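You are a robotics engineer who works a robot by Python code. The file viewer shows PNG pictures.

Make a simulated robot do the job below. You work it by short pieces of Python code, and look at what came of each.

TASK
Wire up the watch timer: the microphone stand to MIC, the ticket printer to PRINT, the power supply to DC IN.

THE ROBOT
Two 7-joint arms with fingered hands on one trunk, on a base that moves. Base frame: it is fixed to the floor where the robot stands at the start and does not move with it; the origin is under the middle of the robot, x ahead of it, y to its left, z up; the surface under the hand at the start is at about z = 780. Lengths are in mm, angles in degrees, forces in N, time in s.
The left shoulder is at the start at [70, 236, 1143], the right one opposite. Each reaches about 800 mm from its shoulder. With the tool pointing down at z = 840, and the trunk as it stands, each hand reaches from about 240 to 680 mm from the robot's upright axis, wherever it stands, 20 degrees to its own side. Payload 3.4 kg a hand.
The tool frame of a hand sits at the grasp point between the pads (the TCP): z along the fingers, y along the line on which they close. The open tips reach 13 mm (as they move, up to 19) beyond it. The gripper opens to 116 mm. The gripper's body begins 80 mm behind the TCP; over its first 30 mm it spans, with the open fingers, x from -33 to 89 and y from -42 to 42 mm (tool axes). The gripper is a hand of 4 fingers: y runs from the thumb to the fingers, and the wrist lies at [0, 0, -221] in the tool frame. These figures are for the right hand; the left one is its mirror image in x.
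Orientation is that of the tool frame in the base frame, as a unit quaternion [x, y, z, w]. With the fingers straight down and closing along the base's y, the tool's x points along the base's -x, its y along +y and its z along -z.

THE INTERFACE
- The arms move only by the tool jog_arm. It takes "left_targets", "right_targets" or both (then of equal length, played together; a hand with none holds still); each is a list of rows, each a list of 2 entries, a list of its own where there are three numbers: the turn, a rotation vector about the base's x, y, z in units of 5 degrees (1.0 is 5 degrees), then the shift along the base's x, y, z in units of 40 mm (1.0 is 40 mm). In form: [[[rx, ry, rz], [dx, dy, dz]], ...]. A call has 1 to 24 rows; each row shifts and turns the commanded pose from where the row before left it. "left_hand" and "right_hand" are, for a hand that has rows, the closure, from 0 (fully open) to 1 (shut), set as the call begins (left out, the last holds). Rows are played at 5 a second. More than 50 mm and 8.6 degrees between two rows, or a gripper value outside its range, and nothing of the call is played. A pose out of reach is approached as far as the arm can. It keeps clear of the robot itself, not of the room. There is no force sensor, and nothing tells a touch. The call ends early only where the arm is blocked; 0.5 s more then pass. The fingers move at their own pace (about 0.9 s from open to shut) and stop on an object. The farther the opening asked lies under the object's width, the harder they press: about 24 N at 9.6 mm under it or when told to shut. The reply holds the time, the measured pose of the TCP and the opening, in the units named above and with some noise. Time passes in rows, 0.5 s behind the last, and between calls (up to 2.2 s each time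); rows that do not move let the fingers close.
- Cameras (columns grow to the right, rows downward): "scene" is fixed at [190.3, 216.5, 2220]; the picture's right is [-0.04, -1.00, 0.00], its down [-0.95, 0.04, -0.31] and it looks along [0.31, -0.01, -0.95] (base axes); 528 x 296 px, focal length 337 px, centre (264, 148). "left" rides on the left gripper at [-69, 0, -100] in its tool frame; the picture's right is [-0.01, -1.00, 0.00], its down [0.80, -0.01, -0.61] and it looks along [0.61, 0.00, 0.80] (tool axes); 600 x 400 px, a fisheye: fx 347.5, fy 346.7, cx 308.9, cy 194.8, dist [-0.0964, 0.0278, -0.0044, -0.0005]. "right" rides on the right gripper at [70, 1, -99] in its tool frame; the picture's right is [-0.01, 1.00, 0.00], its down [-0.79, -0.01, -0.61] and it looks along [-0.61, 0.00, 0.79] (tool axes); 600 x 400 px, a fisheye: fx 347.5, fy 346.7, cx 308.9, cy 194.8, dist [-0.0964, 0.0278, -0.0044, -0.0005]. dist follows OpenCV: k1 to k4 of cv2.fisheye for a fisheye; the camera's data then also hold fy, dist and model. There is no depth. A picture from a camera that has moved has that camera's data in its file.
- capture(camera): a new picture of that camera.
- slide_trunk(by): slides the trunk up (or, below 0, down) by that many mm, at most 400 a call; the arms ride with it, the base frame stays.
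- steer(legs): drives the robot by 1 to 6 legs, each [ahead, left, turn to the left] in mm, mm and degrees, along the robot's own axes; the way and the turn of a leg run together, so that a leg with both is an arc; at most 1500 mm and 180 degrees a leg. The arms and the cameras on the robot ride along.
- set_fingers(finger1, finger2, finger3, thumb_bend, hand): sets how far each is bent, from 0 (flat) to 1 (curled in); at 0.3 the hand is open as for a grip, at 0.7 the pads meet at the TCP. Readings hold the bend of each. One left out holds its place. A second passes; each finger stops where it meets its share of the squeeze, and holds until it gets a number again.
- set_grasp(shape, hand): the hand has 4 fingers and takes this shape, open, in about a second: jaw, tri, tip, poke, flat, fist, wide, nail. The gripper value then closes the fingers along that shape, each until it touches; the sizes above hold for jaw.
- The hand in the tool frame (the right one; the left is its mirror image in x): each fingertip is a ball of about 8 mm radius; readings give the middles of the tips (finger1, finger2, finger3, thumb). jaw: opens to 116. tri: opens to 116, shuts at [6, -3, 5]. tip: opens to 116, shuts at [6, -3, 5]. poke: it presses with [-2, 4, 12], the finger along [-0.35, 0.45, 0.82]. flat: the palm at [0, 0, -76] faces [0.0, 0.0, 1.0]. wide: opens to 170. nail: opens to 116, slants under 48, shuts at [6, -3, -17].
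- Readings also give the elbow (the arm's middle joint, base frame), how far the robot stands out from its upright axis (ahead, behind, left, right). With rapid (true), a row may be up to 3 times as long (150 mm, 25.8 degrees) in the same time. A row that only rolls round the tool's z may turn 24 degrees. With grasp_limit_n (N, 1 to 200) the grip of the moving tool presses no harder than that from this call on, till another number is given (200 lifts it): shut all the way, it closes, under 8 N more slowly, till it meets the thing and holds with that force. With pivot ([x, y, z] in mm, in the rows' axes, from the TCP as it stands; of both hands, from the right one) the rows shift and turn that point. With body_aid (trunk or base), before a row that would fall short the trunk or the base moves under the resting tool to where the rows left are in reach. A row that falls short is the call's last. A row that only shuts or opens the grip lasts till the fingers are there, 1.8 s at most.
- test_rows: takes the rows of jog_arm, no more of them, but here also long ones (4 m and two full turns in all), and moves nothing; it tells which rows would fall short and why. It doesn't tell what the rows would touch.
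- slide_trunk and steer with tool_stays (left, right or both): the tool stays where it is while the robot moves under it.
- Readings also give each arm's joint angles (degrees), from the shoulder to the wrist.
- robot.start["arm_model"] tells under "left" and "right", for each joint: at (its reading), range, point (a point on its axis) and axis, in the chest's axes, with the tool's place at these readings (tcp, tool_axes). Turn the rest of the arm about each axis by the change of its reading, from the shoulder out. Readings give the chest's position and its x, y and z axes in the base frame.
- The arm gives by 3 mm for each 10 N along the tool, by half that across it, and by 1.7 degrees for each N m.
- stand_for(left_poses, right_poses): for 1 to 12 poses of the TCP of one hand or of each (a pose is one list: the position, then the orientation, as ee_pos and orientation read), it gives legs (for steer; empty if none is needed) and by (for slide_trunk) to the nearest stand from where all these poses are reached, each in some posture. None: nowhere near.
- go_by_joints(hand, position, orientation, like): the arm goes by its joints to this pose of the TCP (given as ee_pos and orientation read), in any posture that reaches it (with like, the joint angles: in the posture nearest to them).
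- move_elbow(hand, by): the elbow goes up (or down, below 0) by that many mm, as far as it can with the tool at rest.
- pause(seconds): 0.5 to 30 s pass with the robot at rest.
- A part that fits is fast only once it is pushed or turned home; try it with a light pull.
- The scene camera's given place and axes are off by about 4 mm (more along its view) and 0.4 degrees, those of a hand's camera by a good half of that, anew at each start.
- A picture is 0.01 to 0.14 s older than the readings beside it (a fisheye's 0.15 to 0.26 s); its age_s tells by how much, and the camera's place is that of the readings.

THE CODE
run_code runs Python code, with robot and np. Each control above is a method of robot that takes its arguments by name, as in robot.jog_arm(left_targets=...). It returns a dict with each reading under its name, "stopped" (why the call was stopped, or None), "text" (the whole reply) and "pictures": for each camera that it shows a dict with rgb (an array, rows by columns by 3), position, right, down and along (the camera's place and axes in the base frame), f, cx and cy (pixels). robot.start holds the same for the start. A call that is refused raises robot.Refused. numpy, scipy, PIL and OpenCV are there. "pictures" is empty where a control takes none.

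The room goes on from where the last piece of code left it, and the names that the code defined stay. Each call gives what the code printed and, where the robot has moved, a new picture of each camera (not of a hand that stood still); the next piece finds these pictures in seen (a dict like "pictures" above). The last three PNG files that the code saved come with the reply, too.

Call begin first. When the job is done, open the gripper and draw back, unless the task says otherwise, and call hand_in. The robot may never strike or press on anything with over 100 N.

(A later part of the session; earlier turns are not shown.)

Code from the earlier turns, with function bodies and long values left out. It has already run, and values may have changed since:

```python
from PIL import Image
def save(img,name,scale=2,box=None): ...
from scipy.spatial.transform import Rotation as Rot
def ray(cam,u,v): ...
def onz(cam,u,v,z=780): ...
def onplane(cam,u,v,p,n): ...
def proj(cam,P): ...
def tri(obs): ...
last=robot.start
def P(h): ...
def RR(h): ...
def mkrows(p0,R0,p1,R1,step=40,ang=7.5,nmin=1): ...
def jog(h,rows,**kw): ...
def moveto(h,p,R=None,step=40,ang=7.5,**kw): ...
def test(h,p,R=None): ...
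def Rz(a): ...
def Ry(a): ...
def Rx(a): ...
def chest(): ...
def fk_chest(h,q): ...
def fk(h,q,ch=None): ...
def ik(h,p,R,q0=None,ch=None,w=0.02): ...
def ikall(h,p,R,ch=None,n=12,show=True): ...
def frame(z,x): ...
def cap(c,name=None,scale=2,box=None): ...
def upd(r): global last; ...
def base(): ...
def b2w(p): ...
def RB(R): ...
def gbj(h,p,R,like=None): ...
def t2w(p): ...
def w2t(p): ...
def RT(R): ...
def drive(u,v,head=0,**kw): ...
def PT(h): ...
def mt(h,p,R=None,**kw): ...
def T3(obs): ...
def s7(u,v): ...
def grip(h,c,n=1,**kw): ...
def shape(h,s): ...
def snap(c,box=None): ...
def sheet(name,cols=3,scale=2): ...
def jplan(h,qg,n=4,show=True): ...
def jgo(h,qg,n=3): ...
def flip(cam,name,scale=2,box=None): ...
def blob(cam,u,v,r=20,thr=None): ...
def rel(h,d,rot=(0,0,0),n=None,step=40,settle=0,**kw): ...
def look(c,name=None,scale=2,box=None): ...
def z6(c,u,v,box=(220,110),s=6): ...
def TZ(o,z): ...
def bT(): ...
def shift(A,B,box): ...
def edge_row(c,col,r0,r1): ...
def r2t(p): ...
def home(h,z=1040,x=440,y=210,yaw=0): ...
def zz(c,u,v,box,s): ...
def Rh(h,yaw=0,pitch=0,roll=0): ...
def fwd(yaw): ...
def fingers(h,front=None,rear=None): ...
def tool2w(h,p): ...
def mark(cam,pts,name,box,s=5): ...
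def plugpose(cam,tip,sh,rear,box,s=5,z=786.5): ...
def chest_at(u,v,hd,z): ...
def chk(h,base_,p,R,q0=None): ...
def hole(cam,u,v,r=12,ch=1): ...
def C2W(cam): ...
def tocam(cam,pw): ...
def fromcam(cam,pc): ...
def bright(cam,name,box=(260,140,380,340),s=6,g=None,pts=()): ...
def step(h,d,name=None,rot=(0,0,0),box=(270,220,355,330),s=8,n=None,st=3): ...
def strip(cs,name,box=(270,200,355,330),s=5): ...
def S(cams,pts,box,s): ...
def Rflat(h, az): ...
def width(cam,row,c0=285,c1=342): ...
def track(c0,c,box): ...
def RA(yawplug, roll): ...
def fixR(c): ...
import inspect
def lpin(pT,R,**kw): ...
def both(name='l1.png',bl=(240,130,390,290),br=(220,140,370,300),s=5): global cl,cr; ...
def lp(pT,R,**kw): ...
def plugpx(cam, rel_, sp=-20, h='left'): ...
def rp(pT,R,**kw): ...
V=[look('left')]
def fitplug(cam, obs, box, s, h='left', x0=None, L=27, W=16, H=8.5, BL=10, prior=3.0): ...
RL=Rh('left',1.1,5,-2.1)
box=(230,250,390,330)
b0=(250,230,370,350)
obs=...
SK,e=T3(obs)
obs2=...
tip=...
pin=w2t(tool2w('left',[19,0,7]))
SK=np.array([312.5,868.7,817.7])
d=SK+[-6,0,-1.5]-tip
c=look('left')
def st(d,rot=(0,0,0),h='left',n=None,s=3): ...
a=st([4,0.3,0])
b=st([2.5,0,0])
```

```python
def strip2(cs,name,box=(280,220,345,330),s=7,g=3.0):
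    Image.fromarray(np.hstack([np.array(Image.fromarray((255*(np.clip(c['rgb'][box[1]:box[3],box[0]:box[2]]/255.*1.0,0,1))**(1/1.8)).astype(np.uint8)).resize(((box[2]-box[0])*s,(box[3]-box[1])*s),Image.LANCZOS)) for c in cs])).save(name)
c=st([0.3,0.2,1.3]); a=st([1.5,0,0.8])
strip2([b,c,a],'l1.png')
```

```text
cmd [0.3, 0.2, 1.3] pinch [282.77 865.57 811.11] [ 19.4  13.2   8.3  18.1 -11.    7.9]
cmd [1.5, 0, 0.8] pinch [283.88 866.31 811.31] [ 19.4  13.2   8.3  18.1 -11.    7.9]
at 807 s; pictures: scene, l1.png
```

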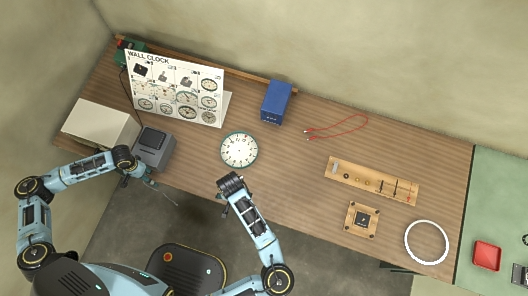

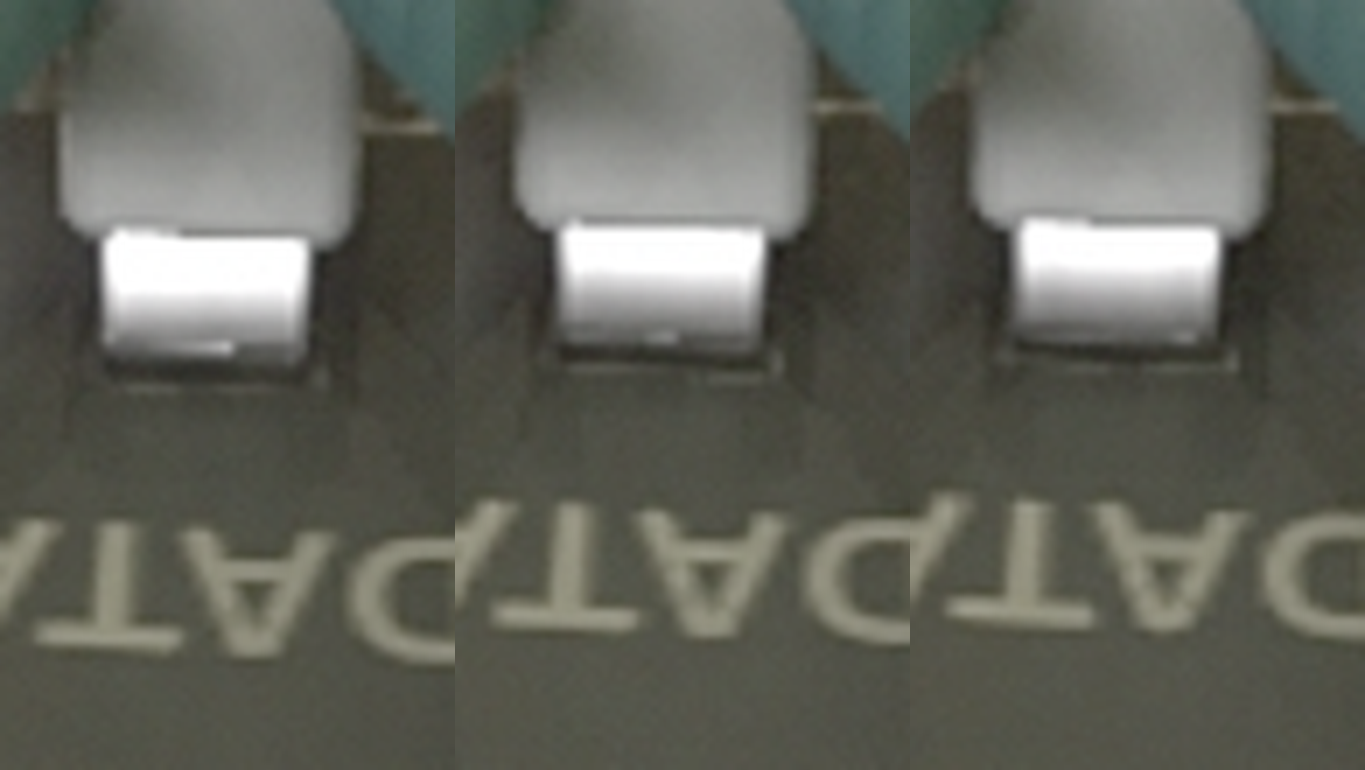

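```python
b=st([0,0.2,1.6]); c=st([1.5,0,0.8])
strip2([a,b,c],'l1.png')
```

```text
cmd [0, 0.2, 1.6] pinch [284.92 866.38 813.51] [ 19.4  13.2   8.3  18.1 -11.    7.9]
cmd [1.5, 0, 0.8] pinch [284.8  866.98 815.01] [ 19.4  13.2   8.3  18.1 -11.    7.9]
at 809 s; pictures: scene, left, l1.png
```

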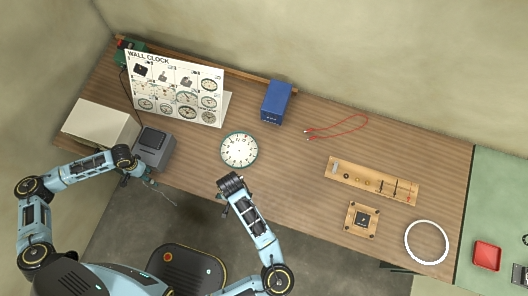

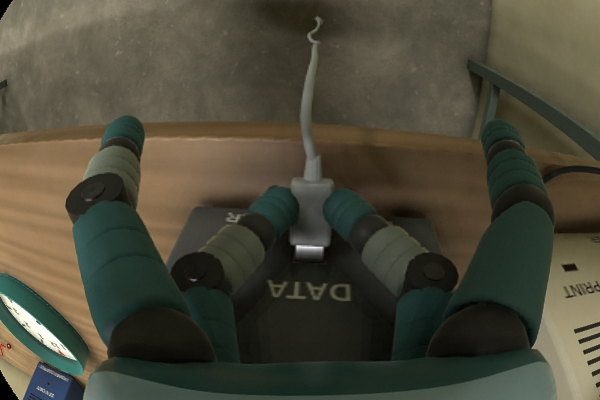

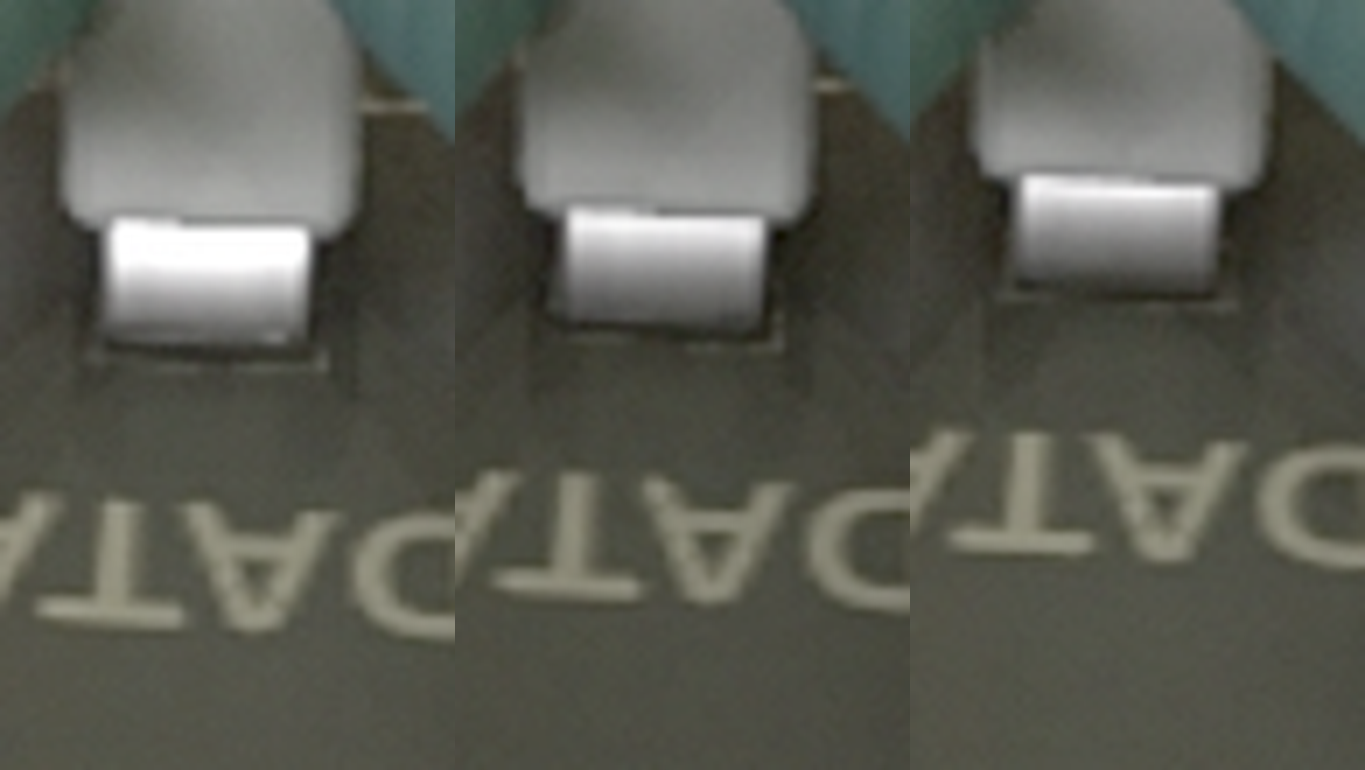

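```python
rel('left',[-8,0,0],step=3); a=look('left')
lp([258,866,812],RL,step=7)
lp([254,868,793],Rh('left',0,-38,0),step=7,ang=4)
cs=[look('left') for i in range(4)]
avg=dict(cs[0]); avg['rgb']=np.mean([c['rgb'] for c in cs],0).astype(np.uint8)
u,v=proj(avg,t2w(SK)); print(u,v)
save(avg['rgb'],'l0.png',2)
strip2([avg],'l1.png',(int(u)-35,int(v)-30,int(u)+35,int(v)+30),14)
strip2([a],'l2.png',(270,160,355,310),7)
```

```text
left T [239.77 865.61 820.6 ] err [ 0.09 -0.29 -0.02] ang 0.4 j [58.1, 52.7, -73.5, 107.1, 74.7, -87.7, -37.0] elbowT [  52.07 1096.11 1073.1 ]
left T [235.39 867.6  787.6 ] err [ 0.68 -0.4   0.78] ang 0.4 j [39.4, 65.5, -82.9, 131.4, 8.4, -65.9, -6.8] elbowT [ -26.21 1133.56 1056.1 ]
308.8608206647449 273.7723016009189
at 817 s; pictures: scene, left, l0.png, l1.png, l2.png
```

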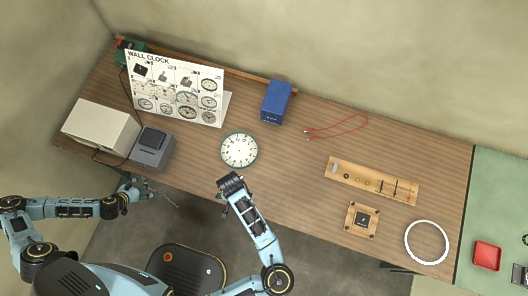

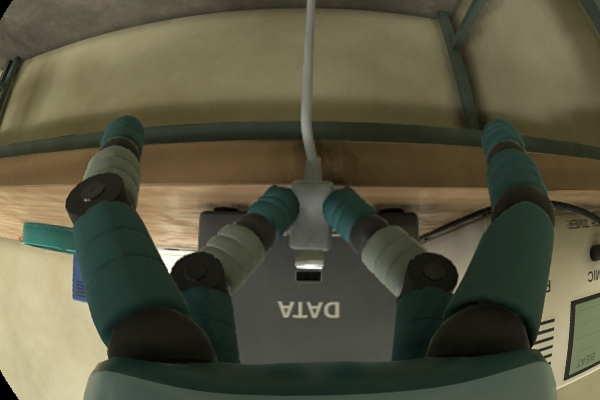

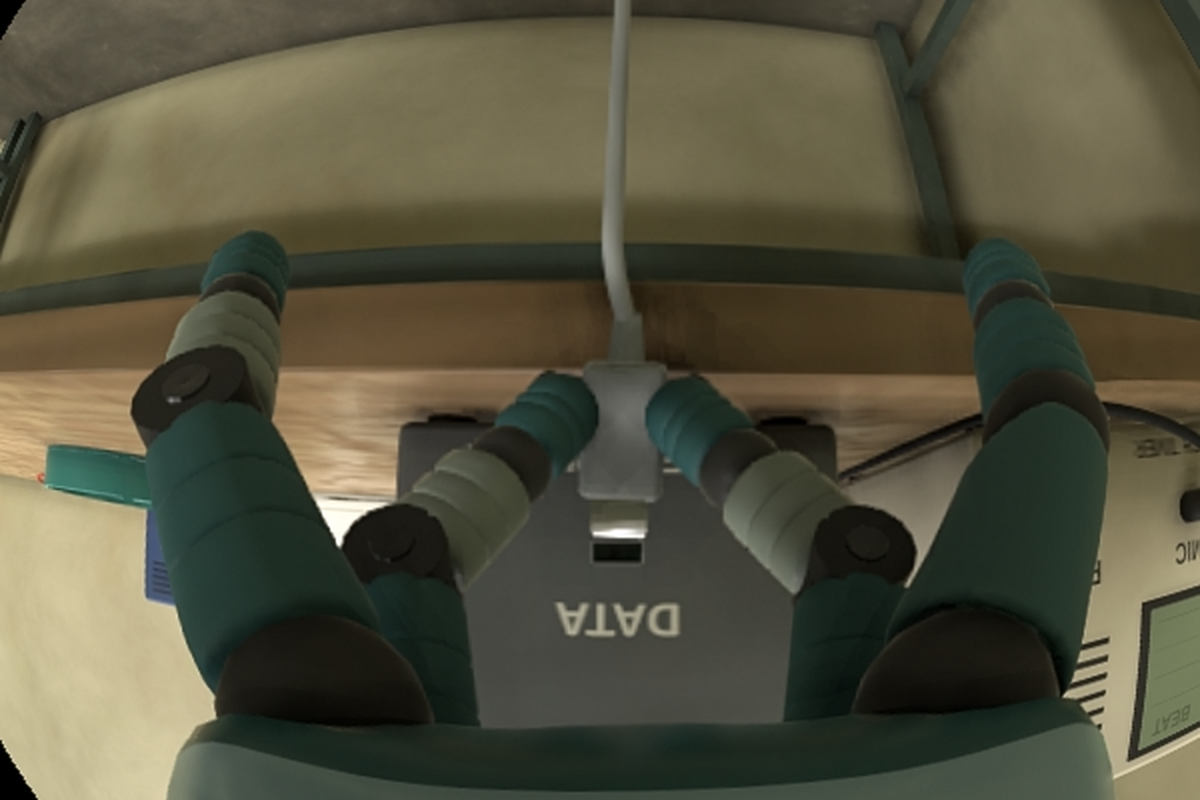

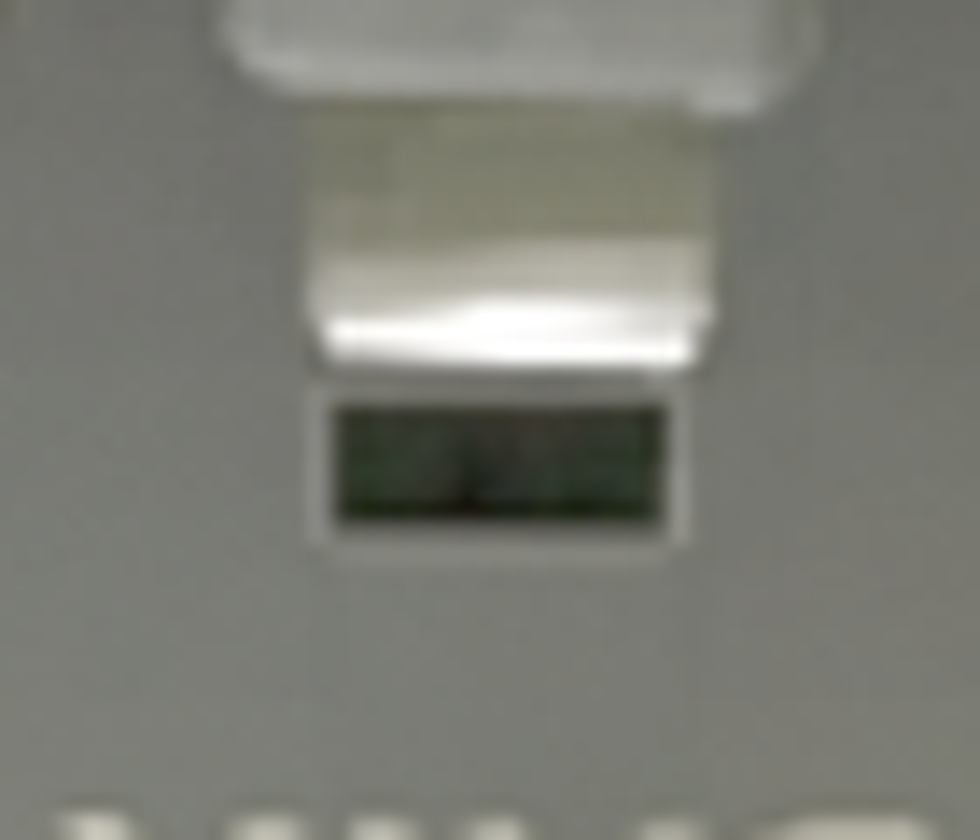

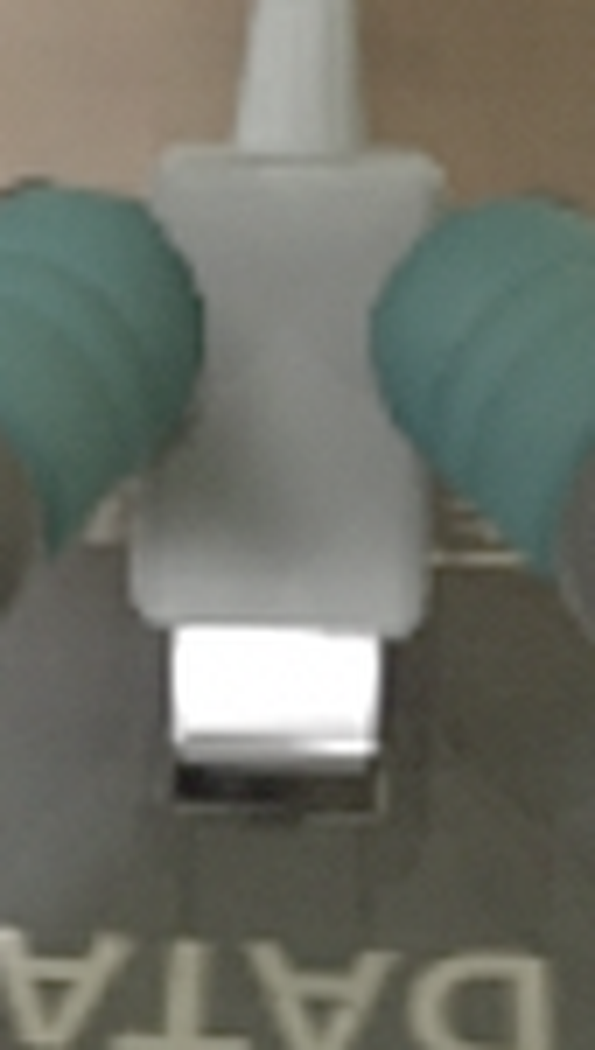

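```python
print(last['left_fingertips'],bT(),last['chest position'],last['right_joint angles'])
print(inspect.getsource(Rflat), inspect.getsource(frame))
B=(-183,660,0,1164)
q=np.array(last['right_joint angles'])
for az in (45,70):
  for roll in (0,90,-90,180):
    R=Rot.from_rotvec(fwd(az)*np.radians(roll))*Rh('right',az,-90)
    ch=chest_at(*B); qq,e,mg=ik('right',t2w([205,780,890]),RT(R),np.array([30,20,-40,85,100,-40,0.])+[0,0,0,0,0,0,0],ch)
    print(az,roll,R.as_matrix()[:,0].round(1),qq.round(),round(e),round(mg),w2t(fk('right',qq,ch)[2][3]).round())
```

```text
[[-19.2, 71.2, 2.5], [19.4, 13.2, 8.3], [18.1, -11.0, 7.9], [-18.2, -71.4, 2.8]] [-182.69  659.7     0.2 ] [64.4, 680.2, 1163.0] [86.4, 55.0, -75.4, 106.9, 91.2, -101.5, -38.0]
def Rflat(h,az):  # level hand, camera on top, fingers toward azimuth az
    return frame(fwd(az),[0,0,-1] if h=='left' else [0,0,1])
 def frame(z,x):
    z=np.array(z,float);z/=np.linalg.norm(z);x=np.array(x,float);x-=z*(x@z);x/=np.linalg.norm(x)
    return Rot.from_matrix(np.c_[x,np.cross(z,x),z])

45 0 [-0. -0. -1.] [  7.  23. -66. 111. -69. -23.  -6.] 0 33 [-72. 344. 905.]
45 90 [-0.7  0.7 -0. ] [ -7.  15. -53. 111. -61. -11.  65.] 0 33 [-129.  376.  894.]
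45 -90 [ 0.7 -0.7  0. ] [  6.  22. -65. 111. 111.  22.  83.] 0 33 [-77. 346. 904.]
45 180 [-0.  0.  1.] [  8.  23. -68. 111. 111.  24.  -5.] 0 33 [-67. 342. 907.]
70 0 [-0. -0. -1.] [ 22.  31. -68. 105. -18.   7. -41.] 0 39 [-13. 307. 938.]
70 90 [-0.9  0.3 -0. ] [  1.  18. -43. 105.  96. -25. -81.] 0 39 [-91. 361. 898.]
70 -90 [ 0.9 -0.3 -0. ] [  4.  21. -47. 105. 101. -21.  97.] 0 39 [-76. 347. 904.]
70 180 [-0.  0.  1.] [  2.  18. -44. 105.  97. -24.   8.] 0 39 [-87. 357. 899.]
at 817 s; pictures: none, as the robot has not moved
```

```python
fingers('right',front=0.5,rear=0.5)
mt('right',[270,500,980],Rh('right',-80))
mt('right',[230,580,940],Rh('right',-110,45))
mt('right',[165,670,890],Rflat('right',70))
lp([235,868,860],Rh('left',0,-38),step=15)
lp([220,800,1050],Rh('left',0,-38),step=20)
cr=look('right','r0.png',2); cl=cap('left'); print(last['left_fingertips'])
```

```text
right tips [[19.2, 38.1, 5.1], [-18.2, 37.0, 4.3], [-19.0, -36.8, 4.6], [19.0, -37.0, 5.2]] bend [0.5, 0.5, 0.5, 0.5] gap 59.9
right T [271.47 500.2  979.3 ] err [ 1.47  0.2  -0.7 ] ang 0.42 j [83.4, 45.3, -76.0, 107.5, 88.5, -100.2, 52.1] elbowT [ 100.91  247.96 1148.4 ]
right T [228.99 579.1  941.2 ] err [-1.01 -0.9   1.2 ] ang 0.38 j [60.2, 68.6, -72.1, 131.6, 83.3, -44.9, 78.1] elbowT [   3.36  180.63 1111.9 ]
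right T [164.67 668.37 890.1 ] err [-0.33 -1.63  0.1 ] ang 0.19 j [-11.0, 42.1, -36.4, 120.1, 128.2, -24.2, -14.8] elbowT [-125.89  249.67  949.9 ]
left T [213.94 867.54 853.7 ] err [-1.78 -0.46 -0.12] ang 0.61 j [42.9, 70.8, -78.5, 144.0, 16.2, -74.9, -8.4] elbowT [ -28.38 1145.03 1079.3 ]
left T [213.87 867.73 853.6 ] err [  13.15   67.73 -190.22] ang 0.45 j [42.9, 70.9, -78.5, 143.9, 16.3, -74.8, -8.5] elbowT [ -28.38 1145.03 1079.3 ]
[[-19.2, 71.2, 2.5], [19.4, 13.2, 8.3], [18.1, -11.0, 7.9], [-18.2, -71.4, 2.8]]
at 829 s; pictures: scene, right, left, r0.png
```

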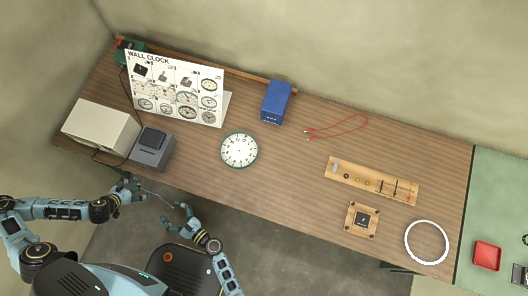

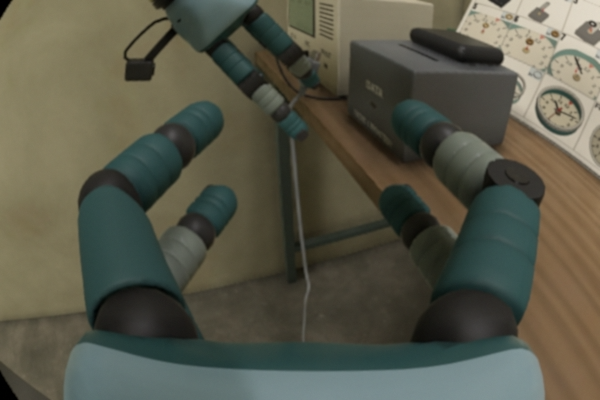

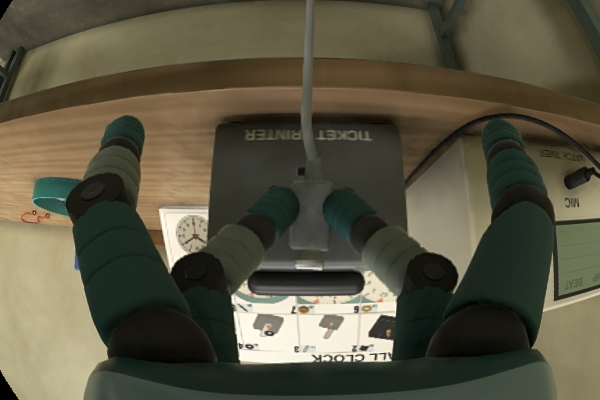

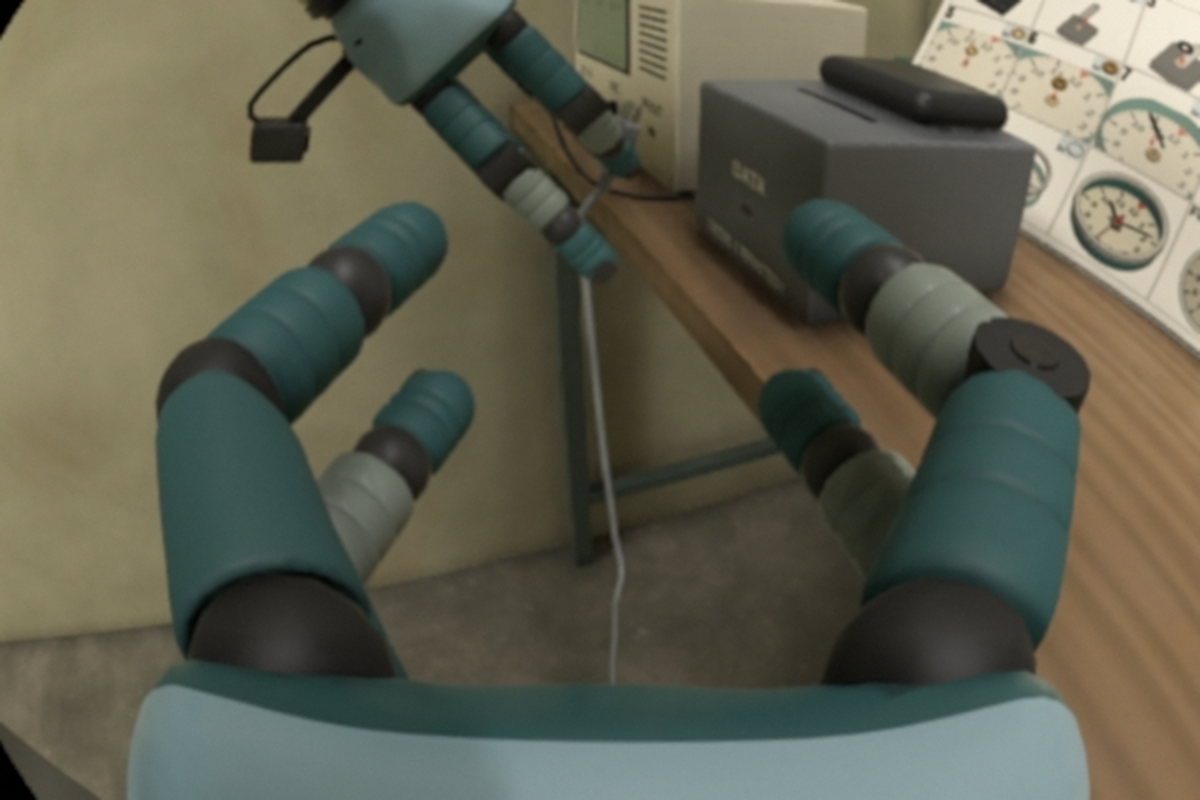

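```python
lp([238,850,900],Rh('left',0,-12),step=15,ang=5)
lp([230,800,1045],Rh('left',0,-10),step=20)
upd(robot.pause(seconds=1))
cr=look('right','r0.png',2); cl=cap('left'); print(last['left_fingertips'])
```

```text
left T [218.33 851.89 902.7 ] err [ 0.37  1.89 -0.2 ] ang 0.21 j [61.0, 60.5, -68.6, 131.6, 65.7, -91.2, -23.0] elbowT [  29.39 1121.77 1095.9 ]
left T [ 212.89  798.99 1047.6 ] err [ 2.82 -1.01 -0.99] ang 0.69 j [91.5, 47.2, -71.3, 125.2, 92.4, -103.9, -13.3] elbowT [  93.19 1078.23 1177.8 ]
[[-19.2, 71.2, 2.5], [19.4, 13.2, 8.3], [18.1, -11.0, 7.9], [-18.2, -71.4, 2.8]]
at 835 s; pictures: scene, left, r0.png
```

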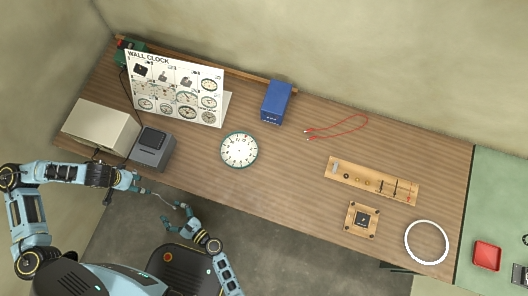

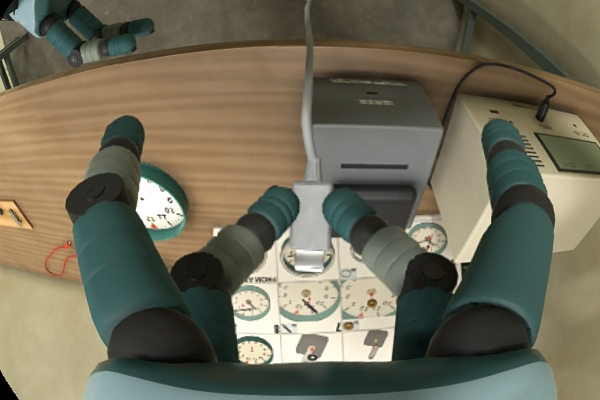

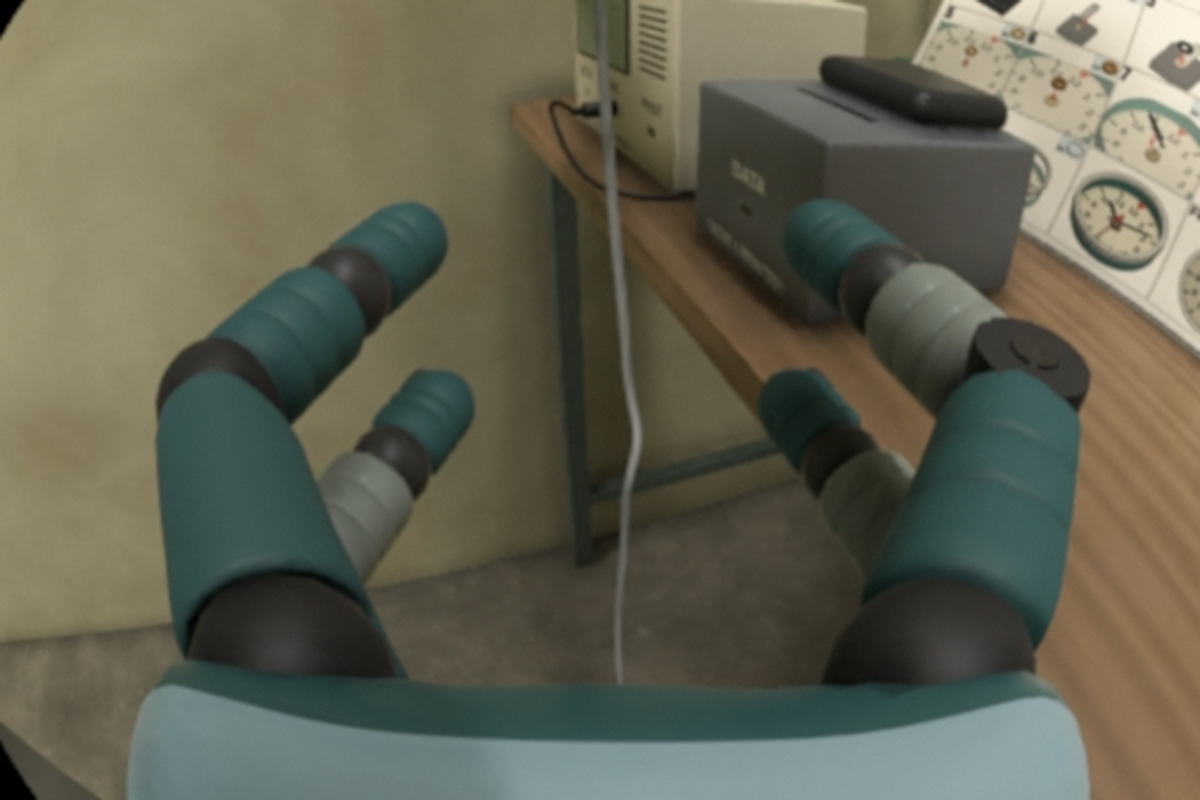

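```python
def onv(o,v):
    c,u_,v_=o; p0=w2t(np.array(c['position'])); p1=w2t(onz(c,u_,v_,700)); t=(v-p0[1])/(p1[1]-p0[1]); return p0+t*(p1-p0)
print(onv((fixR(cr),303,60),800), onv((fixR(cr),312,160),800))
cr0=cr
mt('right',[199,768,890],Rflat('right',70),step=25)
cr=look('right','r0.png',2); cl=cap('left','l0.png',2)
```

```text
[212.51 800.   892.86] [218.76 800.   806.49]
right T [199.39 769.56 889.  ] err [ 0.39  1.56 -1.  ] ang 0.11 j [9.3, 28.6, -55.5, 108.1, 117.9, -13.0, -4.3] elbowT [-52.26 312.71 919.9 ]
at 837 s; pictures: scene, right, r0.png, l0.png
```

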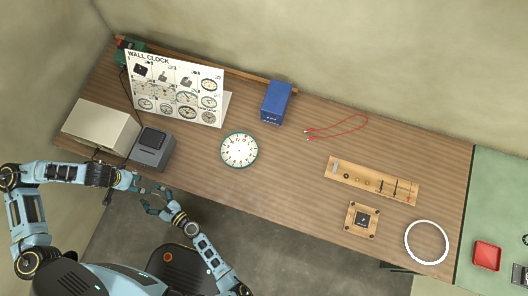

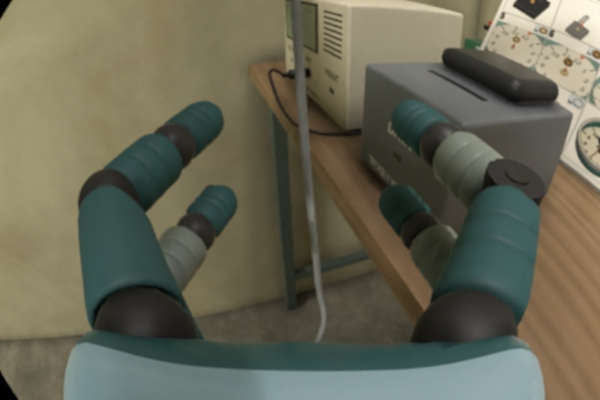

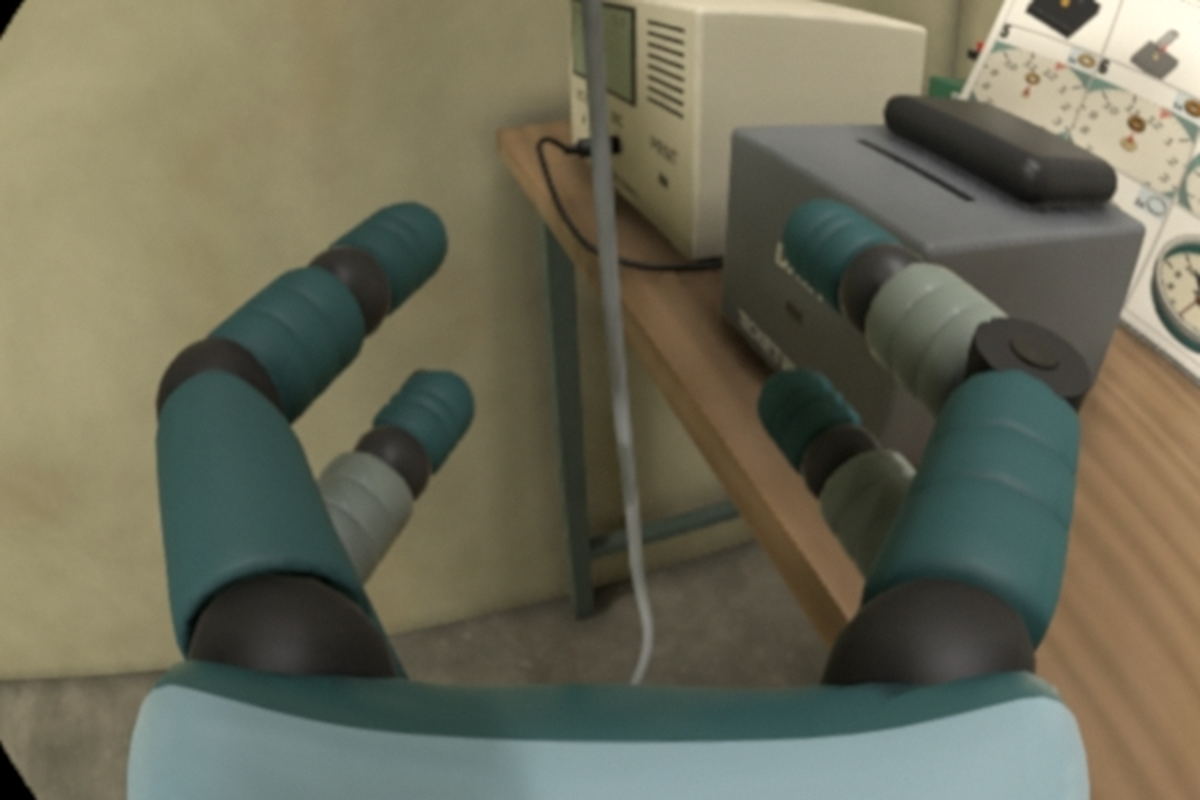

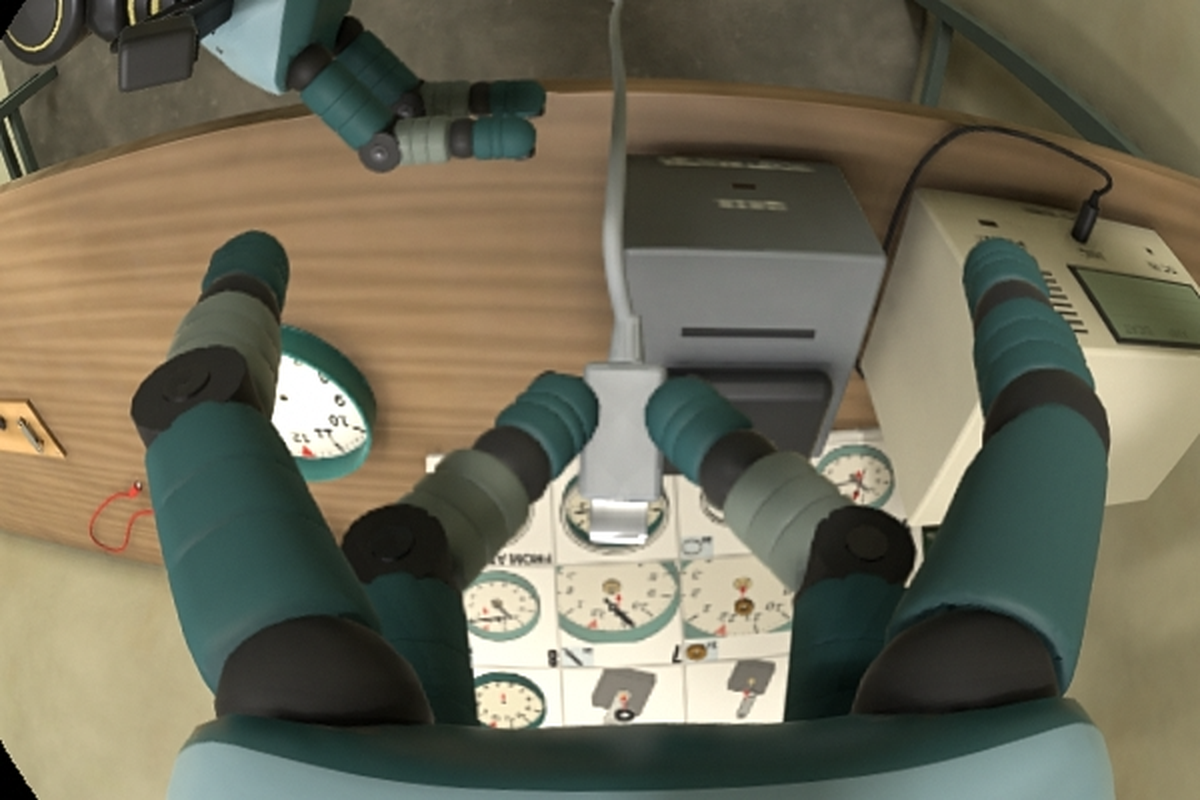

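```python
mt('right',[211,797,890],Rflat('right',70),step=12)
fingers('right',front=0.62,rear=0.62)
cr=look('right'); cl=cap('left')
Image.fromarray(np.hstack([bright(cl,None,(240,0,380,120),5),bright(cr,None,(230,90,380,240),4)])).save('l1.png')
```

```text
right T [210.75 797.87 890.6 ] err [-0.25  0.87  0.6 ] ang 0.26 j [14.3, 24.2, -59.2, 103.6, 116.0, -10.6, -1.4] elbowT [-32.03 334.2  919.6 ]
right tips [[18.7, 19.3, 4.9], [-18.8, 20.0, 4.9], [-19.0, -20.6, 5.8], [18.3, -20.1, 3.6]] bend [0.62, 0.62, 0.62, 0.61] gap 25.1
at 840 s; pictures: scene, right, l1.png
```

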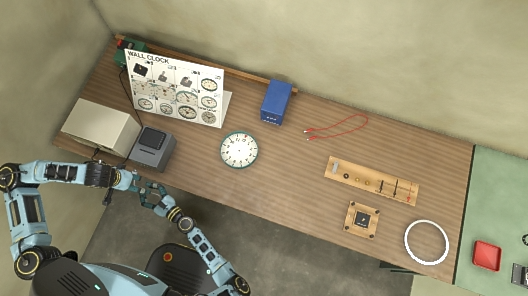

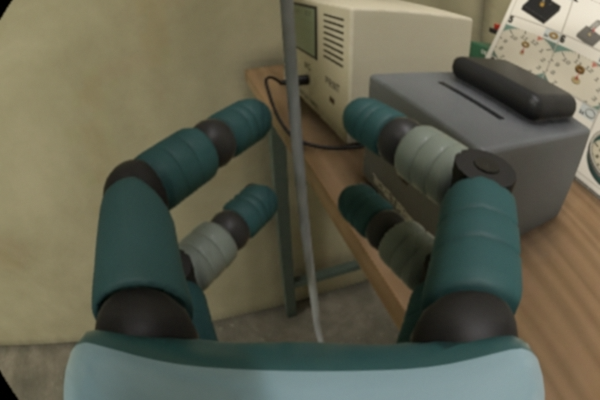

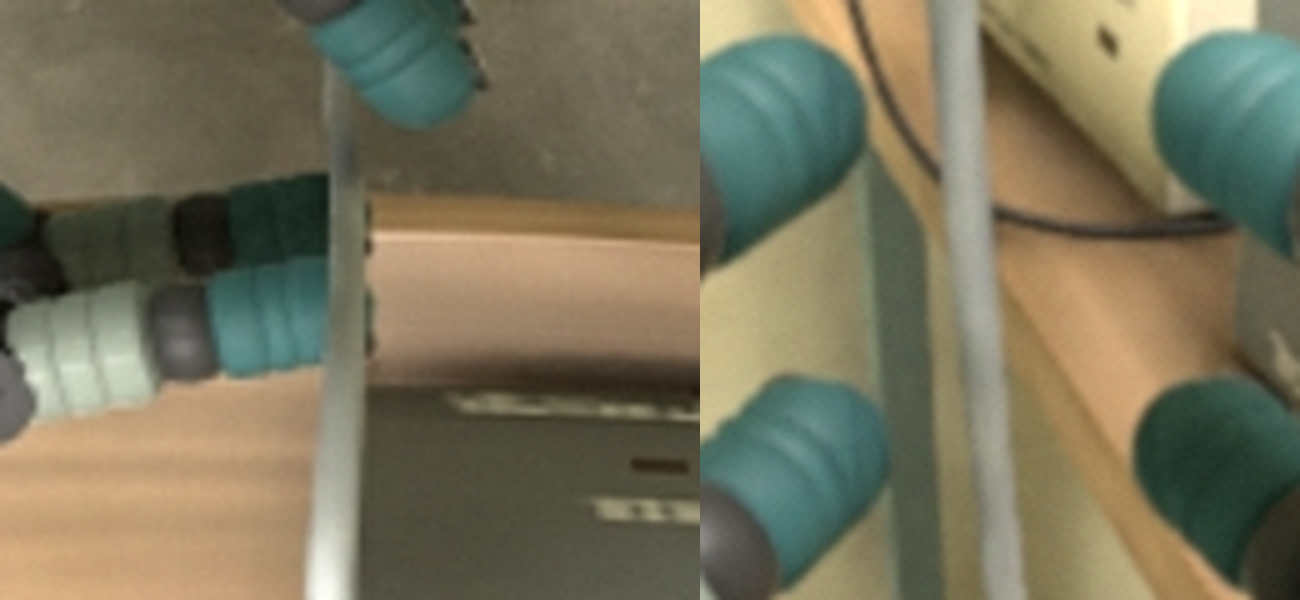

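```python
rel('right',[-3.8,-2.0,0],step=3,settle=1)
fingers('right',front=0.75,rear=0.75)
cr=look('right'); cl=cap('left')
Image.fromarray(np.hstack([bright(cl,None,(240,0,380,120),5),bright(cr,None,(230,90,380,240),4)])).save('l1.png')
```

```text
right tips [[18.5, 10.2, 2.9], [-18.7, 7.8, 3.2], [-18.8, -7.7, 2.9], [19.1, -7.0, 4.0]] bend [0.69, 0.7, 0.7, 0.71] gap 1.6
at 842 s; pictures: scene, right, l1.png
```

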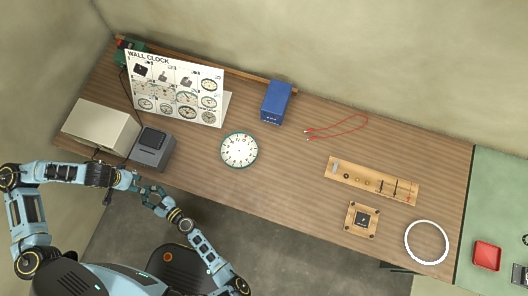

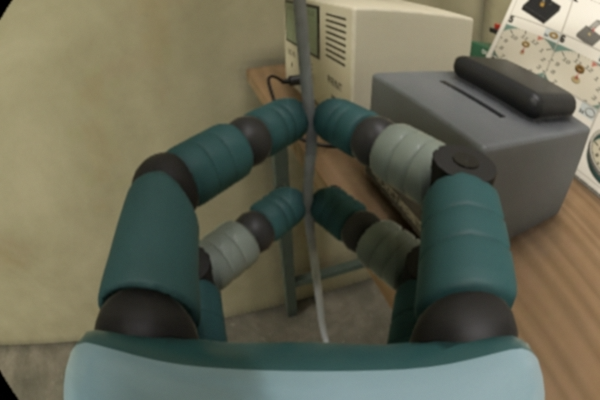

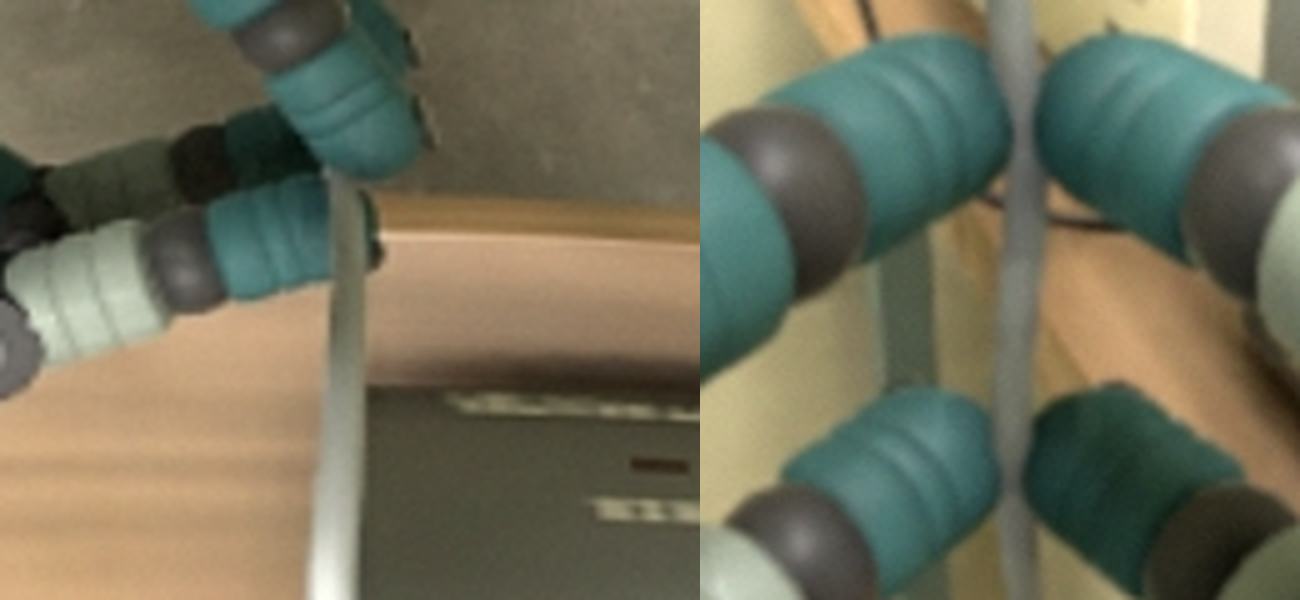

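```python
upd(robot.slide_trunk(by=250)); print(PT('left'),PT('right'),last['chest position'])
pr=PT('right').copy()
def RD(az,roll): return Rot.from_rotvec(fwd(az)*np.radians(roll))*Rflat('right',az)
print(RD(70,90).as_matrix()[:,0].round(2))
lp(pr+[35,5,120],Rh('left',0,-10),step=15)
mt('right',pr,RD(70,45),ang=7)
lp(pr+[70,5,80],Rh('left',0,-10),step=15)
mt('right',pr,RD(70,90),ang=7)
cr=look('right','r0.png',2); cl=cap('left','l0.png',2)
```

```text
[ 213.03  799.47 1296.8 ] [ 207.92  795.74 1139.5 ] [64.9, 680.4, 1416.2]
[ 0.94 -0.34  0.  ]
left T [ 223.09  799.73 1263.4 ] err [ 0.09 -1.01  0.31] ang 0.39 j [86.7, 48.7, -73.3, 126.1, 86.5, -100.1, -14.2] elbowT [  86.05 1083.02 1413.8 ]
right T [ 206.75  794.87 1140.4 ] err [-1.17 -0.87  0.9 ] ang 0.27 j [17.7, 26.9, -64.0, 104.6, 134.3, -7.1, 28.0] elbowT [ -23.13  324.72 1176.6 ]
left T [ 258.24  803.11 1222.1 ] err [ 0.25  2.38 -0.99] ang 0.24 j [82.6, 46.8, -77.2, 119.0, 79.7, -95.8, -19.8] elbowT [  90.63 1077.38 1393.9 ]
right T [ 208.58  797.69 1138.6 ] err [ 0.65  1.96 -0.9 ] ang 0.41 j [19.2, 27.1, -65.5, 104.1, 139.7, -6.3, 69.0] elbowT [ -14.74  320.3  1178.8 ]
at 854 s; pictures: scene, right, left, r0.png, l0.png
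```

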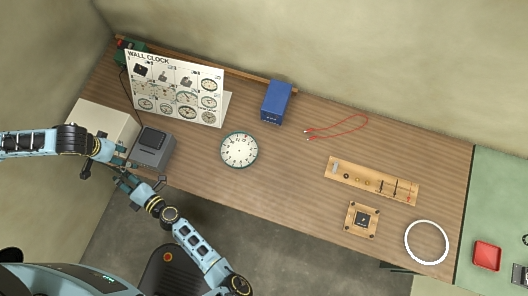

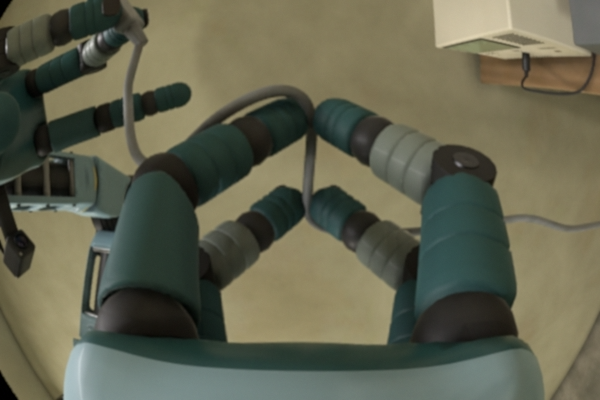

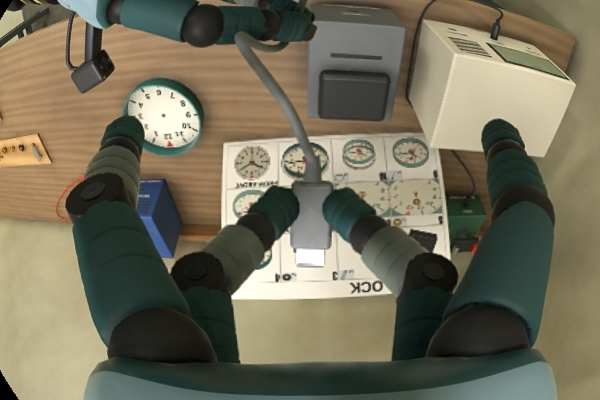

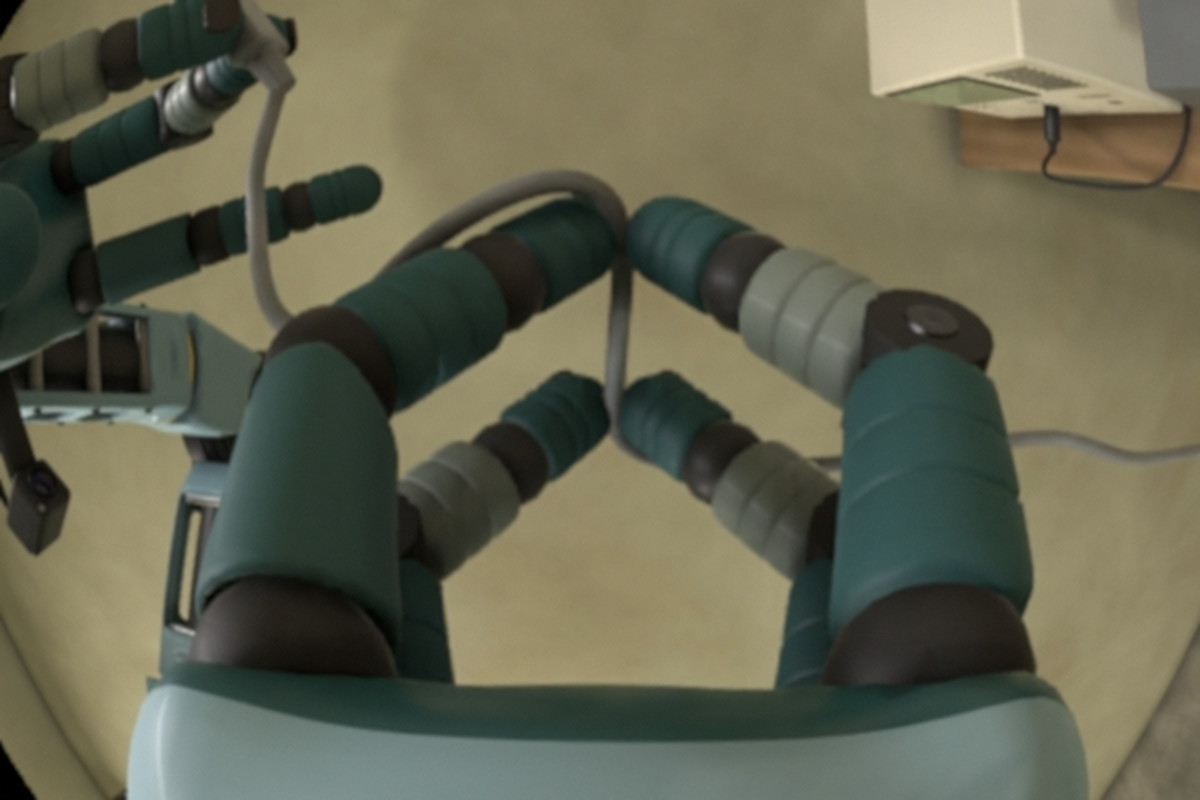

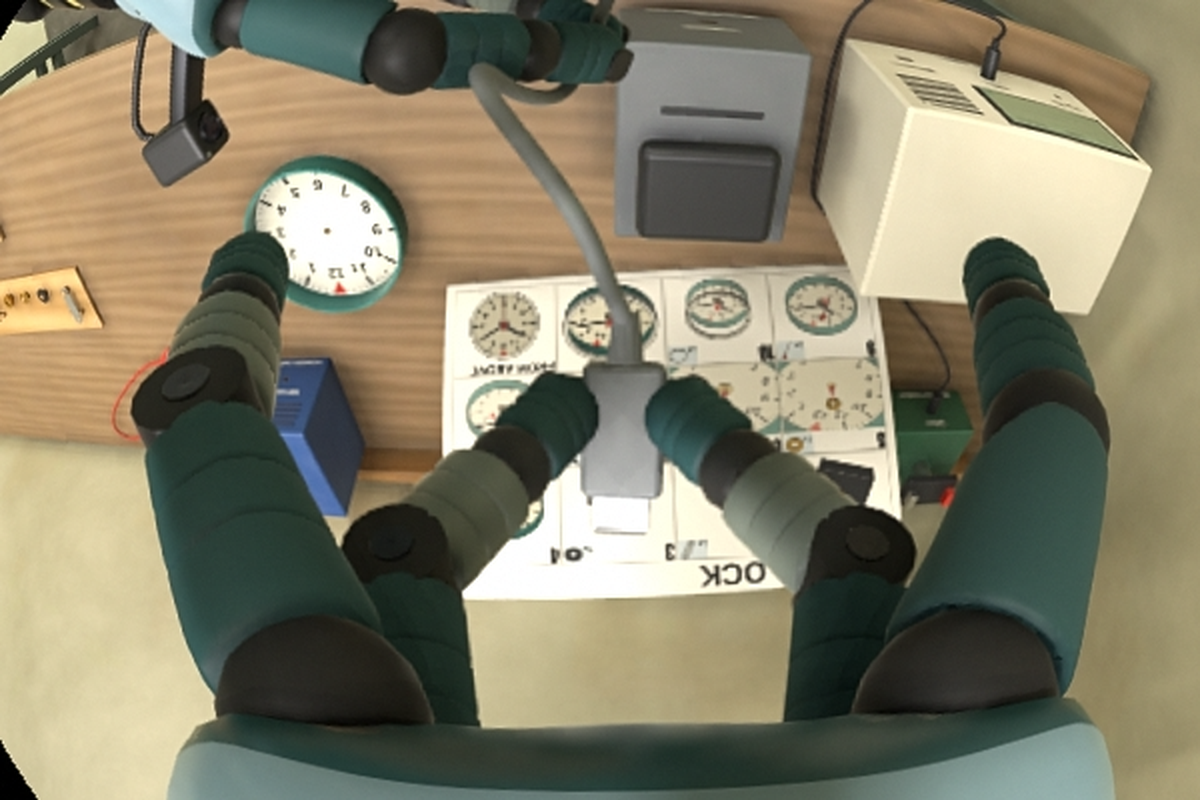

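```python
fingers('left',front=0.55)
rel('left',[0,30,30]); 
mt('left',[260,930,1240],Rh('left',0,-10))
upd(robot.pause(seconds=1.5))
cr=cap('right','r0.png',2); print(last['right_fingertips'])
```

```text
left tips [[-19.2, 71.2, 2.5], [19.1, 29.1, 4.9], [19.0, -28.8, 5.4], [-18.2, -71.4, 2.8]] bend [0.25, 0.55, 0.55, 0.24] gap 127.1
left T [ 257.92  931.3  1238.7 ] err [-2.08  1.3  -1.3 ] ang 0.31 j [80.5, 69.6, -71.3, 121.4, 84.0, -93.8, -39.8] elbowT [   4.7  1139.73 1404.8 ]
[[18.5, 10.2, 2.9], [-18.7, 7.8, 3.2], [-18.8, -7.7, 2.9], [18.9, -6.7, 4.0]]
at 860 s; pictures: scene, left, r0.png
```

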